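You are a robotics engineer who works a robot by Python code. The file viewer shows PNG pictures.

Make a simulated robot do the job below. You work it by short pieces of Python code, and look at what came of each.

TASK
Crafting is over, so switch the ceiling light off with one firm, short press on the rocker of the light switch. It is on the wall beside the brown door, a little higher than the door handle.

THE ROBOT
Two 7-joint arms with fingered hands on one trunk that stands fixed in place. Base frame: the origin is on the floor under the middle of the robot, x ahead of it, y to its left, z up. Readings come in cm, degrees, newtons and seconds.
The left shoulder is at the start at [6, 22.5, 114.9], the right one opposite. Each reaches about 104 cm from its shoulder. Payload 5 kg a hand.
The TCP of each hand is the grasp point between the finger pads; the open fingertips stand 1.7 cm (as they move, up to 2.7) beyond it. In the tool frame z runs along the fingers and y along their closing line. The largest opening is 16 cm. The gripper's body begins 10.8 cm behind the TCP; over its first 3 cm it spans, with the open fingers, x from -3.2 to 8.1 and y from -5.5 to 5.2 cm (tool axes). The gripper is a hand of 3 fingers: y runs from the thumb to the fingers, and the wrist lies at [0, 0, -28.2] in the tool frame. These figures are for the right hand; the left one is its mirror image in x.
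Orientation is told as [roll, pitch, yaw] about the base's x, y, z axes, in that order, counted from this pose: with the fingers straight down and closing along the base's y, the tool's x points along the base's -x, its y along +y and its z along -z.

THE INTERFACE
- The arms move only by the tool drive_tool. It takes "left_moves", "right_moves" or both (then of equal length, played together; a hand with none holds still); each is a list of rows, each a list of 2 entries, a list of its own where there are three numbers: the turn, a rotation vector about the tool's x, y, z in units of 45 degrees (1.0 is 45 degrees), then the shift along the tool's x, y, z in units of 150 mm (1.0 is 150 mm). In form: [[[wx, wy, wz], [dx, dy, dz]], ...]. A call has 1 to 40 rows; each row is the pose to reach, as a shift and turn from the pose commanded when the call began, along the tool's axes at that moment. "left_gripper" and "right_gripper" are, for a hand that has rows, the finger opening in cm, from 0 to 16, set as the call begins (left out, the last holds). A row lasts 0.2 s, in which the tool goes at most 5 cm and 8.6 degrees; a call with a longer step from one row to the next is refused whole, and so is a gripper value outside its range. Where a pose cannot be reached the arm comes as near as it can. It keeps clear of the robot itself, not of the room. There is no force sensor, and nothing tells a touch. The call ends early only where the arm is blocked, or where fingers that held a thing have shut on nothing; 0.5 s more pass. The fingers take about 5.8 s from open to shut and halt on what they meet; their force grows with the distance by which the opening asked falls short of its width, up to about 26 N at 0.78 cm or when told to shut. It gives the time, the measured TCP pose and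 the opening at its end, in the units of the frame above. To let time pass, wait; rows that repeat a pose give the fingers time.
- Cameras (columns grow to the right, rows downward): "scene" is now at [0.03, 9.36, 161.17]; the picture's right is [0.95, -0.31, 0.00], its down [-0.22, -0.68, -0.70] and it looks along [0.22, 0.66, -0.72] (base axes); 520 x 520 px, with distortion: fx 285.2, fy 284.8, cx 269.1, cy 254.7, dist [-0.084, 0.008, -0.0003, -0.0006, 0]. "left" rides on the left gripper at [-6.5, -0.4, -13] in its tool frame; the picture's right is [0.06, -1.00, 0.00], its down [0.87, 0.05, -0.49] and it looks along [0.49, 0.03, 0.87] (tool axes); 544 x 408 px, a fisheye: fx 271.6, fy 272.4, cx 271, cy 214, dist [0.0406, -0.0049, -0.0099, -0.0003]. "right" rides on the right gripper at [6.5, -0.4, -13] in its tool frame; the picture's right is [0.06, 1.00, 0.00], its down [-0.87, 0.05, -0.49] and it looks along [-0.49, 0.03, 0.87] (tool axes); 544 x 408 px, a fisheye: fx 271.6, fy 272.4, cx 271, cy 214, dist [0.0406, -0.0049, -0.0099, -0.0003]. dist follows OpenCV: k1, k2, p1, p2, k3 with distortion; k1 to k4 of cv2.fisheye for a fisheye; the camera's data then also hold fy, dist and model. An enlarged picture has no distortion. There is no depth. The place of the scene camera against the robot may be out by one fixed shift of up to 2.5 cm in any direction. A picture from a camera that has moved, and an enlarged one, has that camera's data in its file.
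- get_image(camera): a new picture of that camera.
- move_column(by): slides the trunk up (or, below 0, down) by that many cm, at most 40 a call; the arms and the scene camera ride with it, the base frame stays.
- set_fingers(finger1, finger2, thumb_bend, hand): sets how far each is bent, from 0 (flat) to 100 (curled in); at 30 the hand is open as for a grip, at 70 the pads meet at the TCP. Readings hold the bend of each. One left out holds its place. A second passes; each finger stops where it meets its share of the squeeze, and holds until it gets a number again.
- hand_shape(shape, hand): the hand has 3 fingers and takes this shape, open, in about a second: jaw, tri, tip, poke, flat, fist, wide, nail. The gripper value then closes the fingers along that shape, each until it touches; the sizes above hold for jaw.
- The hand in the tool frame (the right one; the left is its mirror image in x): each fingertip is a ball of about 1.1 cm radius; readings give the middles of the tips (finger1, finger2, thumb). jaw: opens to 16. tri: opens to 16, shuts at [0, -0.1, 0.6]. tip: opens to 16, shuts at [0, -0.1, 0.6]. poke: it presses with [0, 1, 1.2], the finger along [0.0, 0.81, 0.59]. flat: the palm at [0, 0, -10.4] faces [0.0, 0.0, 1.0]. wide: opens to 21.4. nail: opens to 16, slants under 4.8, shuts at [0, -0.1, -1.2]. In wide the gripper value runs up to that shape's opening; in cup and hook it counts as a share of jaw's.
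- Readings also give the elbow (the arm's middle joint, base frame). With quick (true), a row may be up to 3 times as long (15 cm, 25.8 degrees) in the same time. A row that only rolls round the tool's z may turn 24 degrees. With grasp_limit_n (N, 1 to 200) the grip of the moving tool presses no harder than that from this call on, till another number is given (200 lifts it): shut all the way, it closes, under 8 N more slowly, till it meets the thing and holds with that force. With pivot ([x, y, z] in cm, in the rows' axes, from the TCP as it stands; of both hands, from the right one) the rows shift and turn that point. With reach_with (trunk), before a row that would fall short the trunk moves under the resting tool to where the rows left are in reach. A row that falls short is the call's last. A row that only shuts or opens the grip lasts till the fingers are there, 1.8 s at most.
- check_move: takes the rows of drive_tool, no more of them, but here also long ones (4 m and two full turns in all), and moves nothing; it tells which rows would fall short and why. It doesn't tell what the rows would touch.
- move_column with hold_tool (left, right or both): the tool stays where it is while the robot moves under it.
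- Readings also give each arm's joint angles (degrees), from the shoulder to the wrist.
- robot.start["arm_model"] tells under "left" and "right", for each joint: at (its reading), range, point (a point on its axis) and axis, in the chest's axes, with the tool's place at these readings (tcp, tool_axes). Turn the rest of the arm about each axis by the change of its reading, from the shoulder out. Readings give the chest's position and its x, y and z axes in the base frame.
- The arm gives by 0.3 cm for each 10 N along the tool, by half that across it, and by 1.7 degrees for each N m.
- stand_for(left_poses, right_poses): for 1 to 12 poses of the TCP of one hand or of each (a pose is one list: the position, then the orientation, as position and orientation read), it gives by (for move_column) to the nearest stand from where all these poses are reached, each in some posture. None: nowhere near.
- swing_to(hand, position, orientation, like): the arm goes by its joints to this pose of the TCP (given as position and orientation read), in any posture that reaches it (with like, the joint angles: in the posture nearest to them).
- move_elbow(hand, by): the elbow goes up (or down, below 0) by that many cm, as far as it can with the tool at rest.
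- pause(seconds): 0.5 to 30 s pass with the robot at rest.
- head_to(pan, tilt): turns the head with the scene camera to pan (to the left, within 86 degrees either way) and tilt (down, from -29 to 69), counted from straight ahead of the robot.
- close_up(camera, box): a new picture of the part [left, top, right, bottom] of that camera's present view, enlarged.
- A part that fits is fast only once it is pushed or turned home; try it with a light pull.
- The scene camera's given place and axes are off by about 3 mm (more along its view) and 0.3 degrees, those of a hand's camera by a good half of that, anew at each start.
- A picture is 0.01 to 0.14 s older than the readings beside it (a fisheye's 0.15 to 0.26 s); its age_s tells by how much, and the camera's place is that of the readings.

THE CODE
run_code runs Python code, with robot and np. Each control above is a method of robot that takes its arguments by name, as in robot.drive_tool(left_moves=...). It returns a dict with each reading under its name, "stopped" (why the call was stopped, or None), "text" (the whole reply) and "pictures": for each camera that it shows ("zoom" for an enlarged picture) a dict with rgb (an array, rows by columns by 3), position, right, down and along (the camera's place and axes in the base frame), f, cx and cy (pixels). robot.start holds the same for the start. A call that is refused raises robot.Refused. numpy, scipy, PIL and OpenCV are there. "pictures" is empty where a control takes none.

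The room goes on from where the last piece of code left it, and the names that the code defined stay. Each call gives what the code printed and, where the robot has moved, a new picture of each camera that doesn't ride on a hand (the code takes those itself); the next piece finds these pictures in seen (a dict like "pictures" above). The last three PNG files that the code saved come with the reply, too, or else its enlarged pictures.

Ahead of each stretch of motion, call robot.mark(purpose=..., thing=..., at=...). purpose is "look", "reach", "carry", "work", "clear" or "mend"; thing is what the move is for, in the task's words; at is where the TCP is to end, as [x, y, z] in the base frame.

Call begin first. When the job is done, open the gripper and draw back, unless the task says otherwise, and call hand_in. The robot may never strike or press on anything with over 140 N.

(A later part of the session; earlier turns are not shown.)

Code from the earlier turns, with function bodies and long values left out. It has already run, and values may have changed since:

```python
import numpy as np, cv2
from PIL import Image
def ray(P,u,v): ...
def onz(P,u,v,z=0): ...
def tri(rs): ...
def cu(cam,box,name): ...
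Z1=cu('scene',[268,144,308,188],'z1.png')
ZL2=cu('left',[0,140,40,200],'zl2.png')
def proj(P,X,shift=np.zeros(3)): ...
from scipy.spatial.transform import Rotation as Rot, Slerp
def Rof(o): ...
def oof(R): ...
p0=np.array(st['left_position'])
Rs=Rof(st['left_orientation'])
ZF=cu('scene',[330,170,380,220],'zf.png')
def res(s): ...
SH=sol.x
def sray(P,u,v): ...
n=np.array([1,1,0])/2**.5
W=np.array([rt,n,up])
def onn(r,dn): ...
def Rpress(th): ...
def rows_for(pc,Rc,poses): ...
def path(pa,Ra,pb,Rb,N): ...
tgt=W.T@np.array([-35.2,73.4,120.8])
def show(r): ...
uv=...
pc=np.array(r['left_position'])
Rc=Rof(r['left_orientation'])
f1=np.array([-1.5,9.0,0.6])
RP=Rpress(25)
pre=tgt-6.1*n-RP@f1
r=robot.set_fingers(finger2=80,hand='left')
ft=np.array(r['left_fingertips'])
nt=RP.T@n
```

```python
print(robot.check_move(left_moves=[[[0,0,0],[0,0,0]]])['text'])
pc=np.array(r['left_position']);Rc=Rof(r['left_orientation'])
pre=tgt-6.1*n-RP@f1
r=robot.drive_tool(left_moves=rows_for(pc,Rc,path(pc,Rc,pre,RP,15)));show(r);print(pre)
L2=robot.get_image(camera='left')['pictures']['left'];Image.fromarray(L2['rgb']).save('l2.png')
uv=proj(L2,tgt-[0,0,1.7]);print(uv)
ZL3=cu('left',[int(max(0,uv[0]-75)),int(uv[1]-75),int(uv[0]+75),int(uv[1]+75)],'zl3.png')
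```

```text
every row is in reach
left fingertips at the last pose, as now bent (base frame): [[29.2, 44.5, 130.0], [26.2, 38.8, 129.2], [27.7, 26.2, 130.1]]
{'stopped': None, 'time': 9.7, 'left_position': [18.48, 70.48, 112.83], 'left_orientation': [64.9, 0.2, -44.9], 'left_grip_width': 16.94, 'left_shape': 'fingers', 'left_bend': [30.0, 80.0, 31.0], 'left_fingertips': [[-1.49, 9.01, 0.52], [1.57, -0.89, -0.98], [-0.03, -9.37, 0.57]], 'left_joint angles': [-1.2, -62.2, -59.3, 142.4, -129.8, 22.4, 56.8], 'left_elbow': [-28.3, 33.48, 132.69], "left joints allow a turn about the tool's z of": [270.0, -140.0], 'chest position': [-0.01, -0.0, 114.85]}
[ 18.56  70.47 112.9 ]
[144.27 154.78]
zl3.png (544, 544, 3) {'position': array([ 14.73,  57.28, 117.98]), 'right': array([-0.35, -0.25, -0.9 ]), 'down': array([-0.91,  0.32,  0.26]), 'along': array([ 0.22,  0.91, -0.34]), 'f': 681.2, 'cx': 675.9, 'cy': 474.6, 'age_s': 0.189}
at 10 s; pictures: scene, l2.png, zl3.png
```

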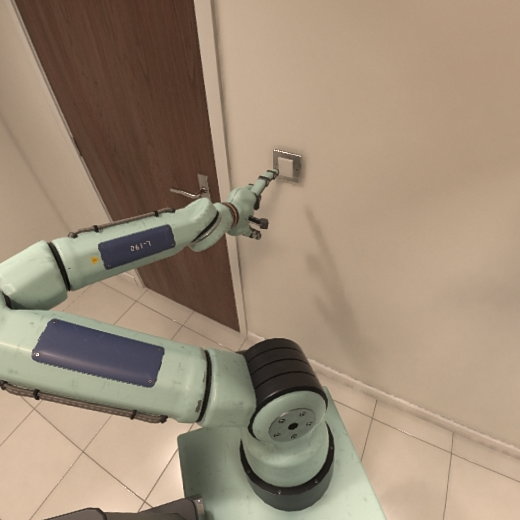

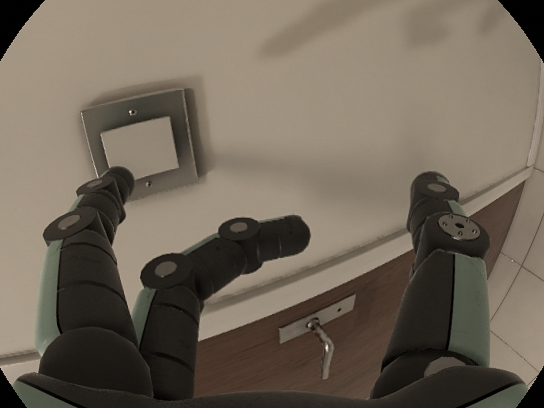

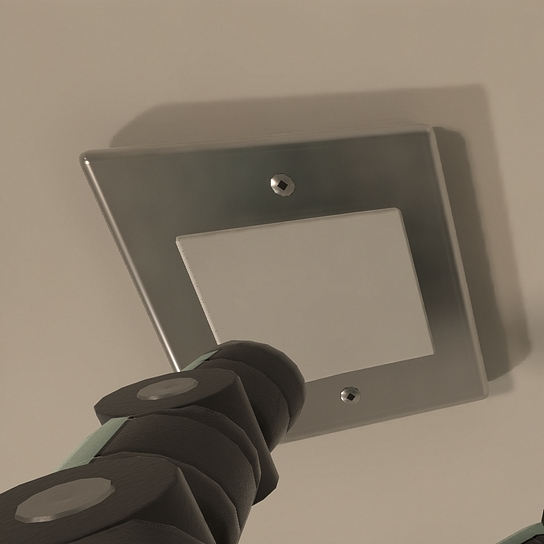

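```python
pts={'br':[ray(ZL3,400,211),ray(ZL2,98,280),sray(Z1,307,402)],
'bl':[ray(ZL3,434,353),ray(ZL2,77,419),sray(Z1,149,362)],
'tr':[ray(ZL3,177,240),sray(Z1,312,209)],
'sr':[ray(ZL3,283,185),sray(Z1,353,306)],
'sl':[ray(ZL3,350,396),sray(Z1,122,248)]}
for k,v in pts.items():
    p,e=tri(v);print(k,W@p,np.array(e))
    if len(v)==3:
        p,e=tri(v[:2]);print('   hand only',W@p,np.array(e))
        p,e=tri(v[::2]);print('   hand+scene',W@p,np.array(e))
pc=np.array(r['left_position']);Rc=Rof(r['left_orientation']);tip=pc+Rc@np.array(r['left_fingertips'][0]);print('tip',W@tip)
Z2=cu('scene',[250,135,315,200],'z2.png')
print(proj(Z2,tip,SH),proj(ZL3,tip))
ZL4=cu('left',[92,105,185,185],'zl4.png')
```

```text
br [-32.87  73.81 116.54] [0.2  0.01 0.2 ]
   hand only [-32.75  73.77 116.53] [0.09 0.09]
   hand+scene [-32.87  73.77 116.55] [0.2 0.2]
bl [-37.24  73.81 116.53] [0.16 0.03 0.19]
   hand only [-37.09  73.75 116.55] [0.05 0.05]
   hand+scene [-37.26  73.81 116.55] [0.18 0.18]
tr [-32.78  73.01 122.11] [0.16 0.16]
sr [-31.86  73.86 119.37] [0.21 0.21]
sl [-38.17  74.01 119.37] [0.17 0.17]
tip [-35.26  67.2  120.76]
z2.png (520, 520, 3) {'position': array([  0.04,   9.35, 161.14]), 'right': array([ 0.95, -0.31, -0.  ]), 'down': array([-0.22, -0.68, -0.7 ]), 'along': array([ 0.22,  0.66, -0.72]), 'f': 2214.7, 'cx': 153.3, 'cy': 946.8, 'age_s': 0.036}
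[203.46 311.38] [253.65 397.7 ]
zl4.png (544, 544, 3) {'position': array([ 14.73,  57.28, 117.98]), 'right': array([-0.35, -0.25, -0.9 ]), 'down': array([-0.91,  0.32,  0.26]), 'along': array([ 0.22,  0.91, -0.34]), 'f': 1136.2, 'cx': 915.7, 'cy': 612.4, 'age_s': 0.189}
at 10 s; pictures: z2.png, zl4.png
```

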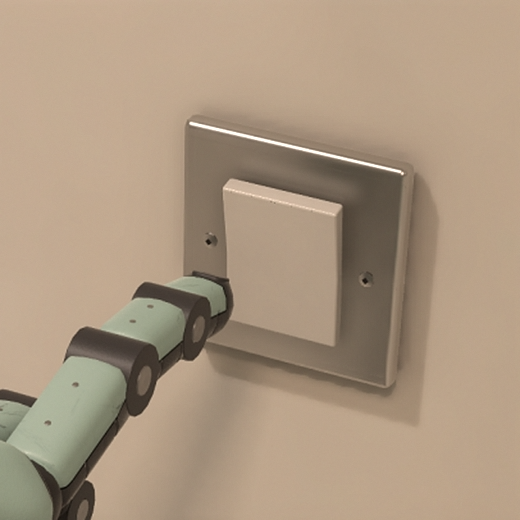

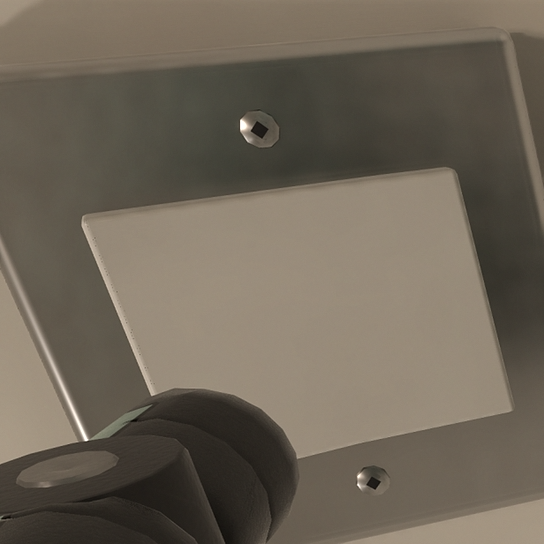

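```python
ft1=np.array([-1.5,9.0,0.55])
ns=[68.3,69.9,71.3,72.3,73.05,73.05,71.8,70.0,69.0]
poses=[]
for i,a in enumerate(ns):
    k=min(1,(i+1)/2)
    t=W.T@np.array([-35.2+0.25*k,a,120.8+0.3*k]);poses.append((t-RP@ft1,RP))
rows=rows_for(pre,RP,poses)
c=robot.check_move(left_moves=rows);print(c['text'])
assert c['text'].startswith('every row')
robot.mark(purpose='work',thing='rocker of the light switch',at=list(map(float,poses[4][0])))
r=robot.drive_tool(left_moves=rows);show(r)
Z3=cu('scene',[250,135,315,200],'z3.png')
L3=robot.get_image(camera='left')['pictures']['left'];Image.fromarray(L3['rgb']).save('l3.png')
print(Z2['rgb'].mean((0,1)),Z3['rgb'].mean((0,1)),L2['rgb'].mean((0,1)),L3['rgb'].mean((0,1)))
```

```text
every row is in reach
left fingertips at the last pose, as now bent (base frame): [[24.0, 73.6, 121.2], [17.9, 71.7, 112.9], [17.4, 69.1, 104.5]]
{'stopped': None, 'time': 12.0, 'left_position': [19.96, 71.7, 113.2], 'left_orientation': [64.9, 0.2, -44.9], 'left_grip_width': 16.94, 'left_shape': 'fingers', 'left_bend': [30.0, 80.0, 31.0], 'left_fingertips': [[-1.49, 9.01, 0.52], [1.57, -0.89, -0.98], [-0.03, -9.37, 0.57]], 'left_joint angles': [-4.7, -61.3, -59.3, 140.9, -130.7, 25.0, 57.4], 'left_elbow': [-27.76, 35.37, 132.47], "left joints allow a turn about the tool's z of": [270.0, -140.0], 'chest position': [0.11, 0.09, 114.63]}
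z3.png (520, 520, 3) {'position': array([  0.02,   9.35, 161.07]), 'right': array([ 0.95, -0.31,  0.  ]), 'down': array([-0.22, -0.68, -0.7 ]), 'along': array([ 0.22,  0.66, -0.72]), 'f': 2214.7, 'cx': 153.3, 'cy': 946.8, 'age_s': 0.03}
[171.05 150.97 128.7 ] [0.31 0.31 0.31] [112.83 102.28  88.62] [1.18 1.37 1.28]
at 12 s; pictures: scene, z3.png, l3.png
```

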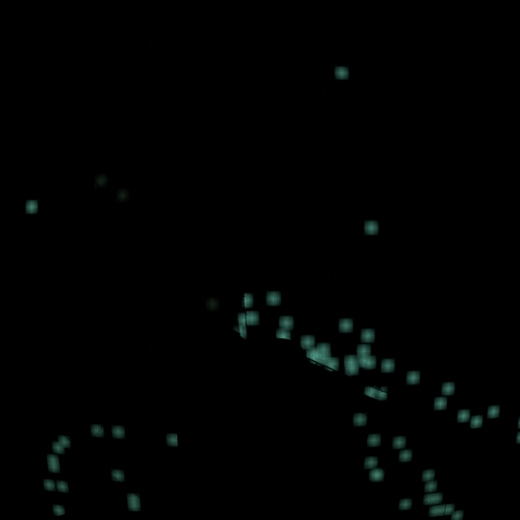

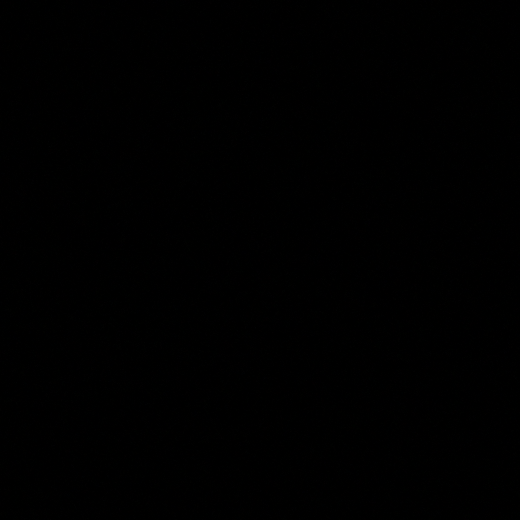

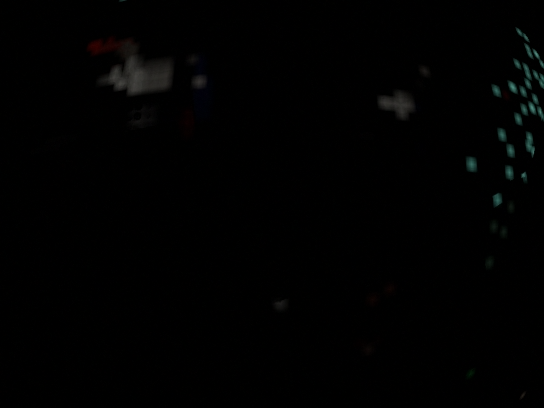

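```python
pa=poses[-1][0]
s=0.55
pb=p0+(pre-p0)*s;Rb=Slerp([0,1],Rot.from_matrix([Rs,RP]))(s).as_matrix()
ps=path(pa,RP,pb,Rb,8)
print([round(float((p+R@ft1)@n),1) for p,R in ps])
rows=rows_for(pa,RP,ps)
c=robot.check_move(left_moves=rows);print(c['text'])
assert c['text'].startswith('every row')
robot.mark(purpose='clear',thing='rocker of the light switch',at=list(map(float,pb)))
r=robot.drive_tool(left_moves=rows,left_gripper=16);show(r)
for cam in('scene','left','right'):
    P=robot.get_image(camera=cam)['pictures'][cam];print(cam,P['rgb'].mean())
    if cam!='scene': Image.fromarray(P['rgb']).save(cam+'_end.png')
```

```text
[68.8, 68.1, 67.1, 65.9, 64.6, 63.4, 62.6, 62.2]
every row is in reach
left fingertips at the last pose, as now bent (base frame): [[26.7, 61.3, 125.8], [20.7, 54.2, 121.0], [20.1, 47.9, 115.0]]
{'stopped': None, 'time': 14.0, 'left_position': [22.52, 54.78, 120.74], 'left_orientation': [36.0, -6.4, -25.0], 'left_grip_width': 15.93, 'left_shape': 'jaw', 'left_bend': [30.0, 30.0, 30.0], 'left_fingertips': [[-1.52, 9.14, 0.59], [1.5, 9.06, 0.61], [-0.07, -9.24, 0.51]], 'left_joint angles': [14.4, -46.2, -10.1, 137.9, -69.6, 62.5, 41.7], 'left_elbow': [-19.62, 27.42, 145.68], "left joints allow a turn about the tool's z of": [210.0, -250.0], 'chest position': [0.02, 0.01, 114.89]}
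scene 1.7964447731755424
left 1.7518517517301038
right 2.6527417339484813
at 14 s; pictures: scene, left_end.png, right_end.png
```

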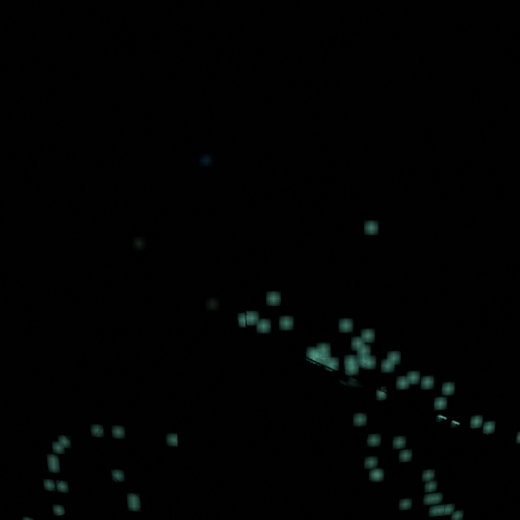

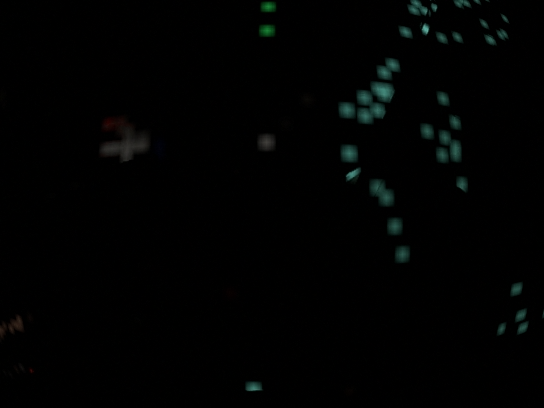

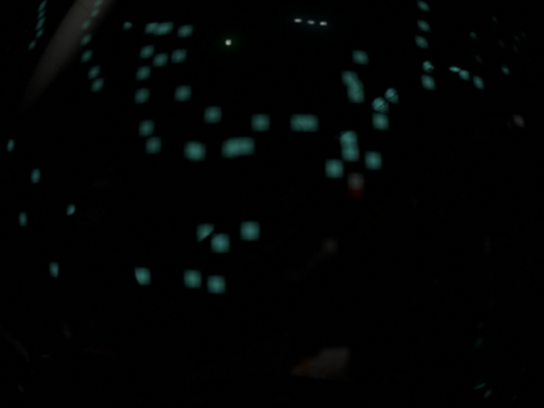

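Request:
hand_in()

```text
Handed in.
```

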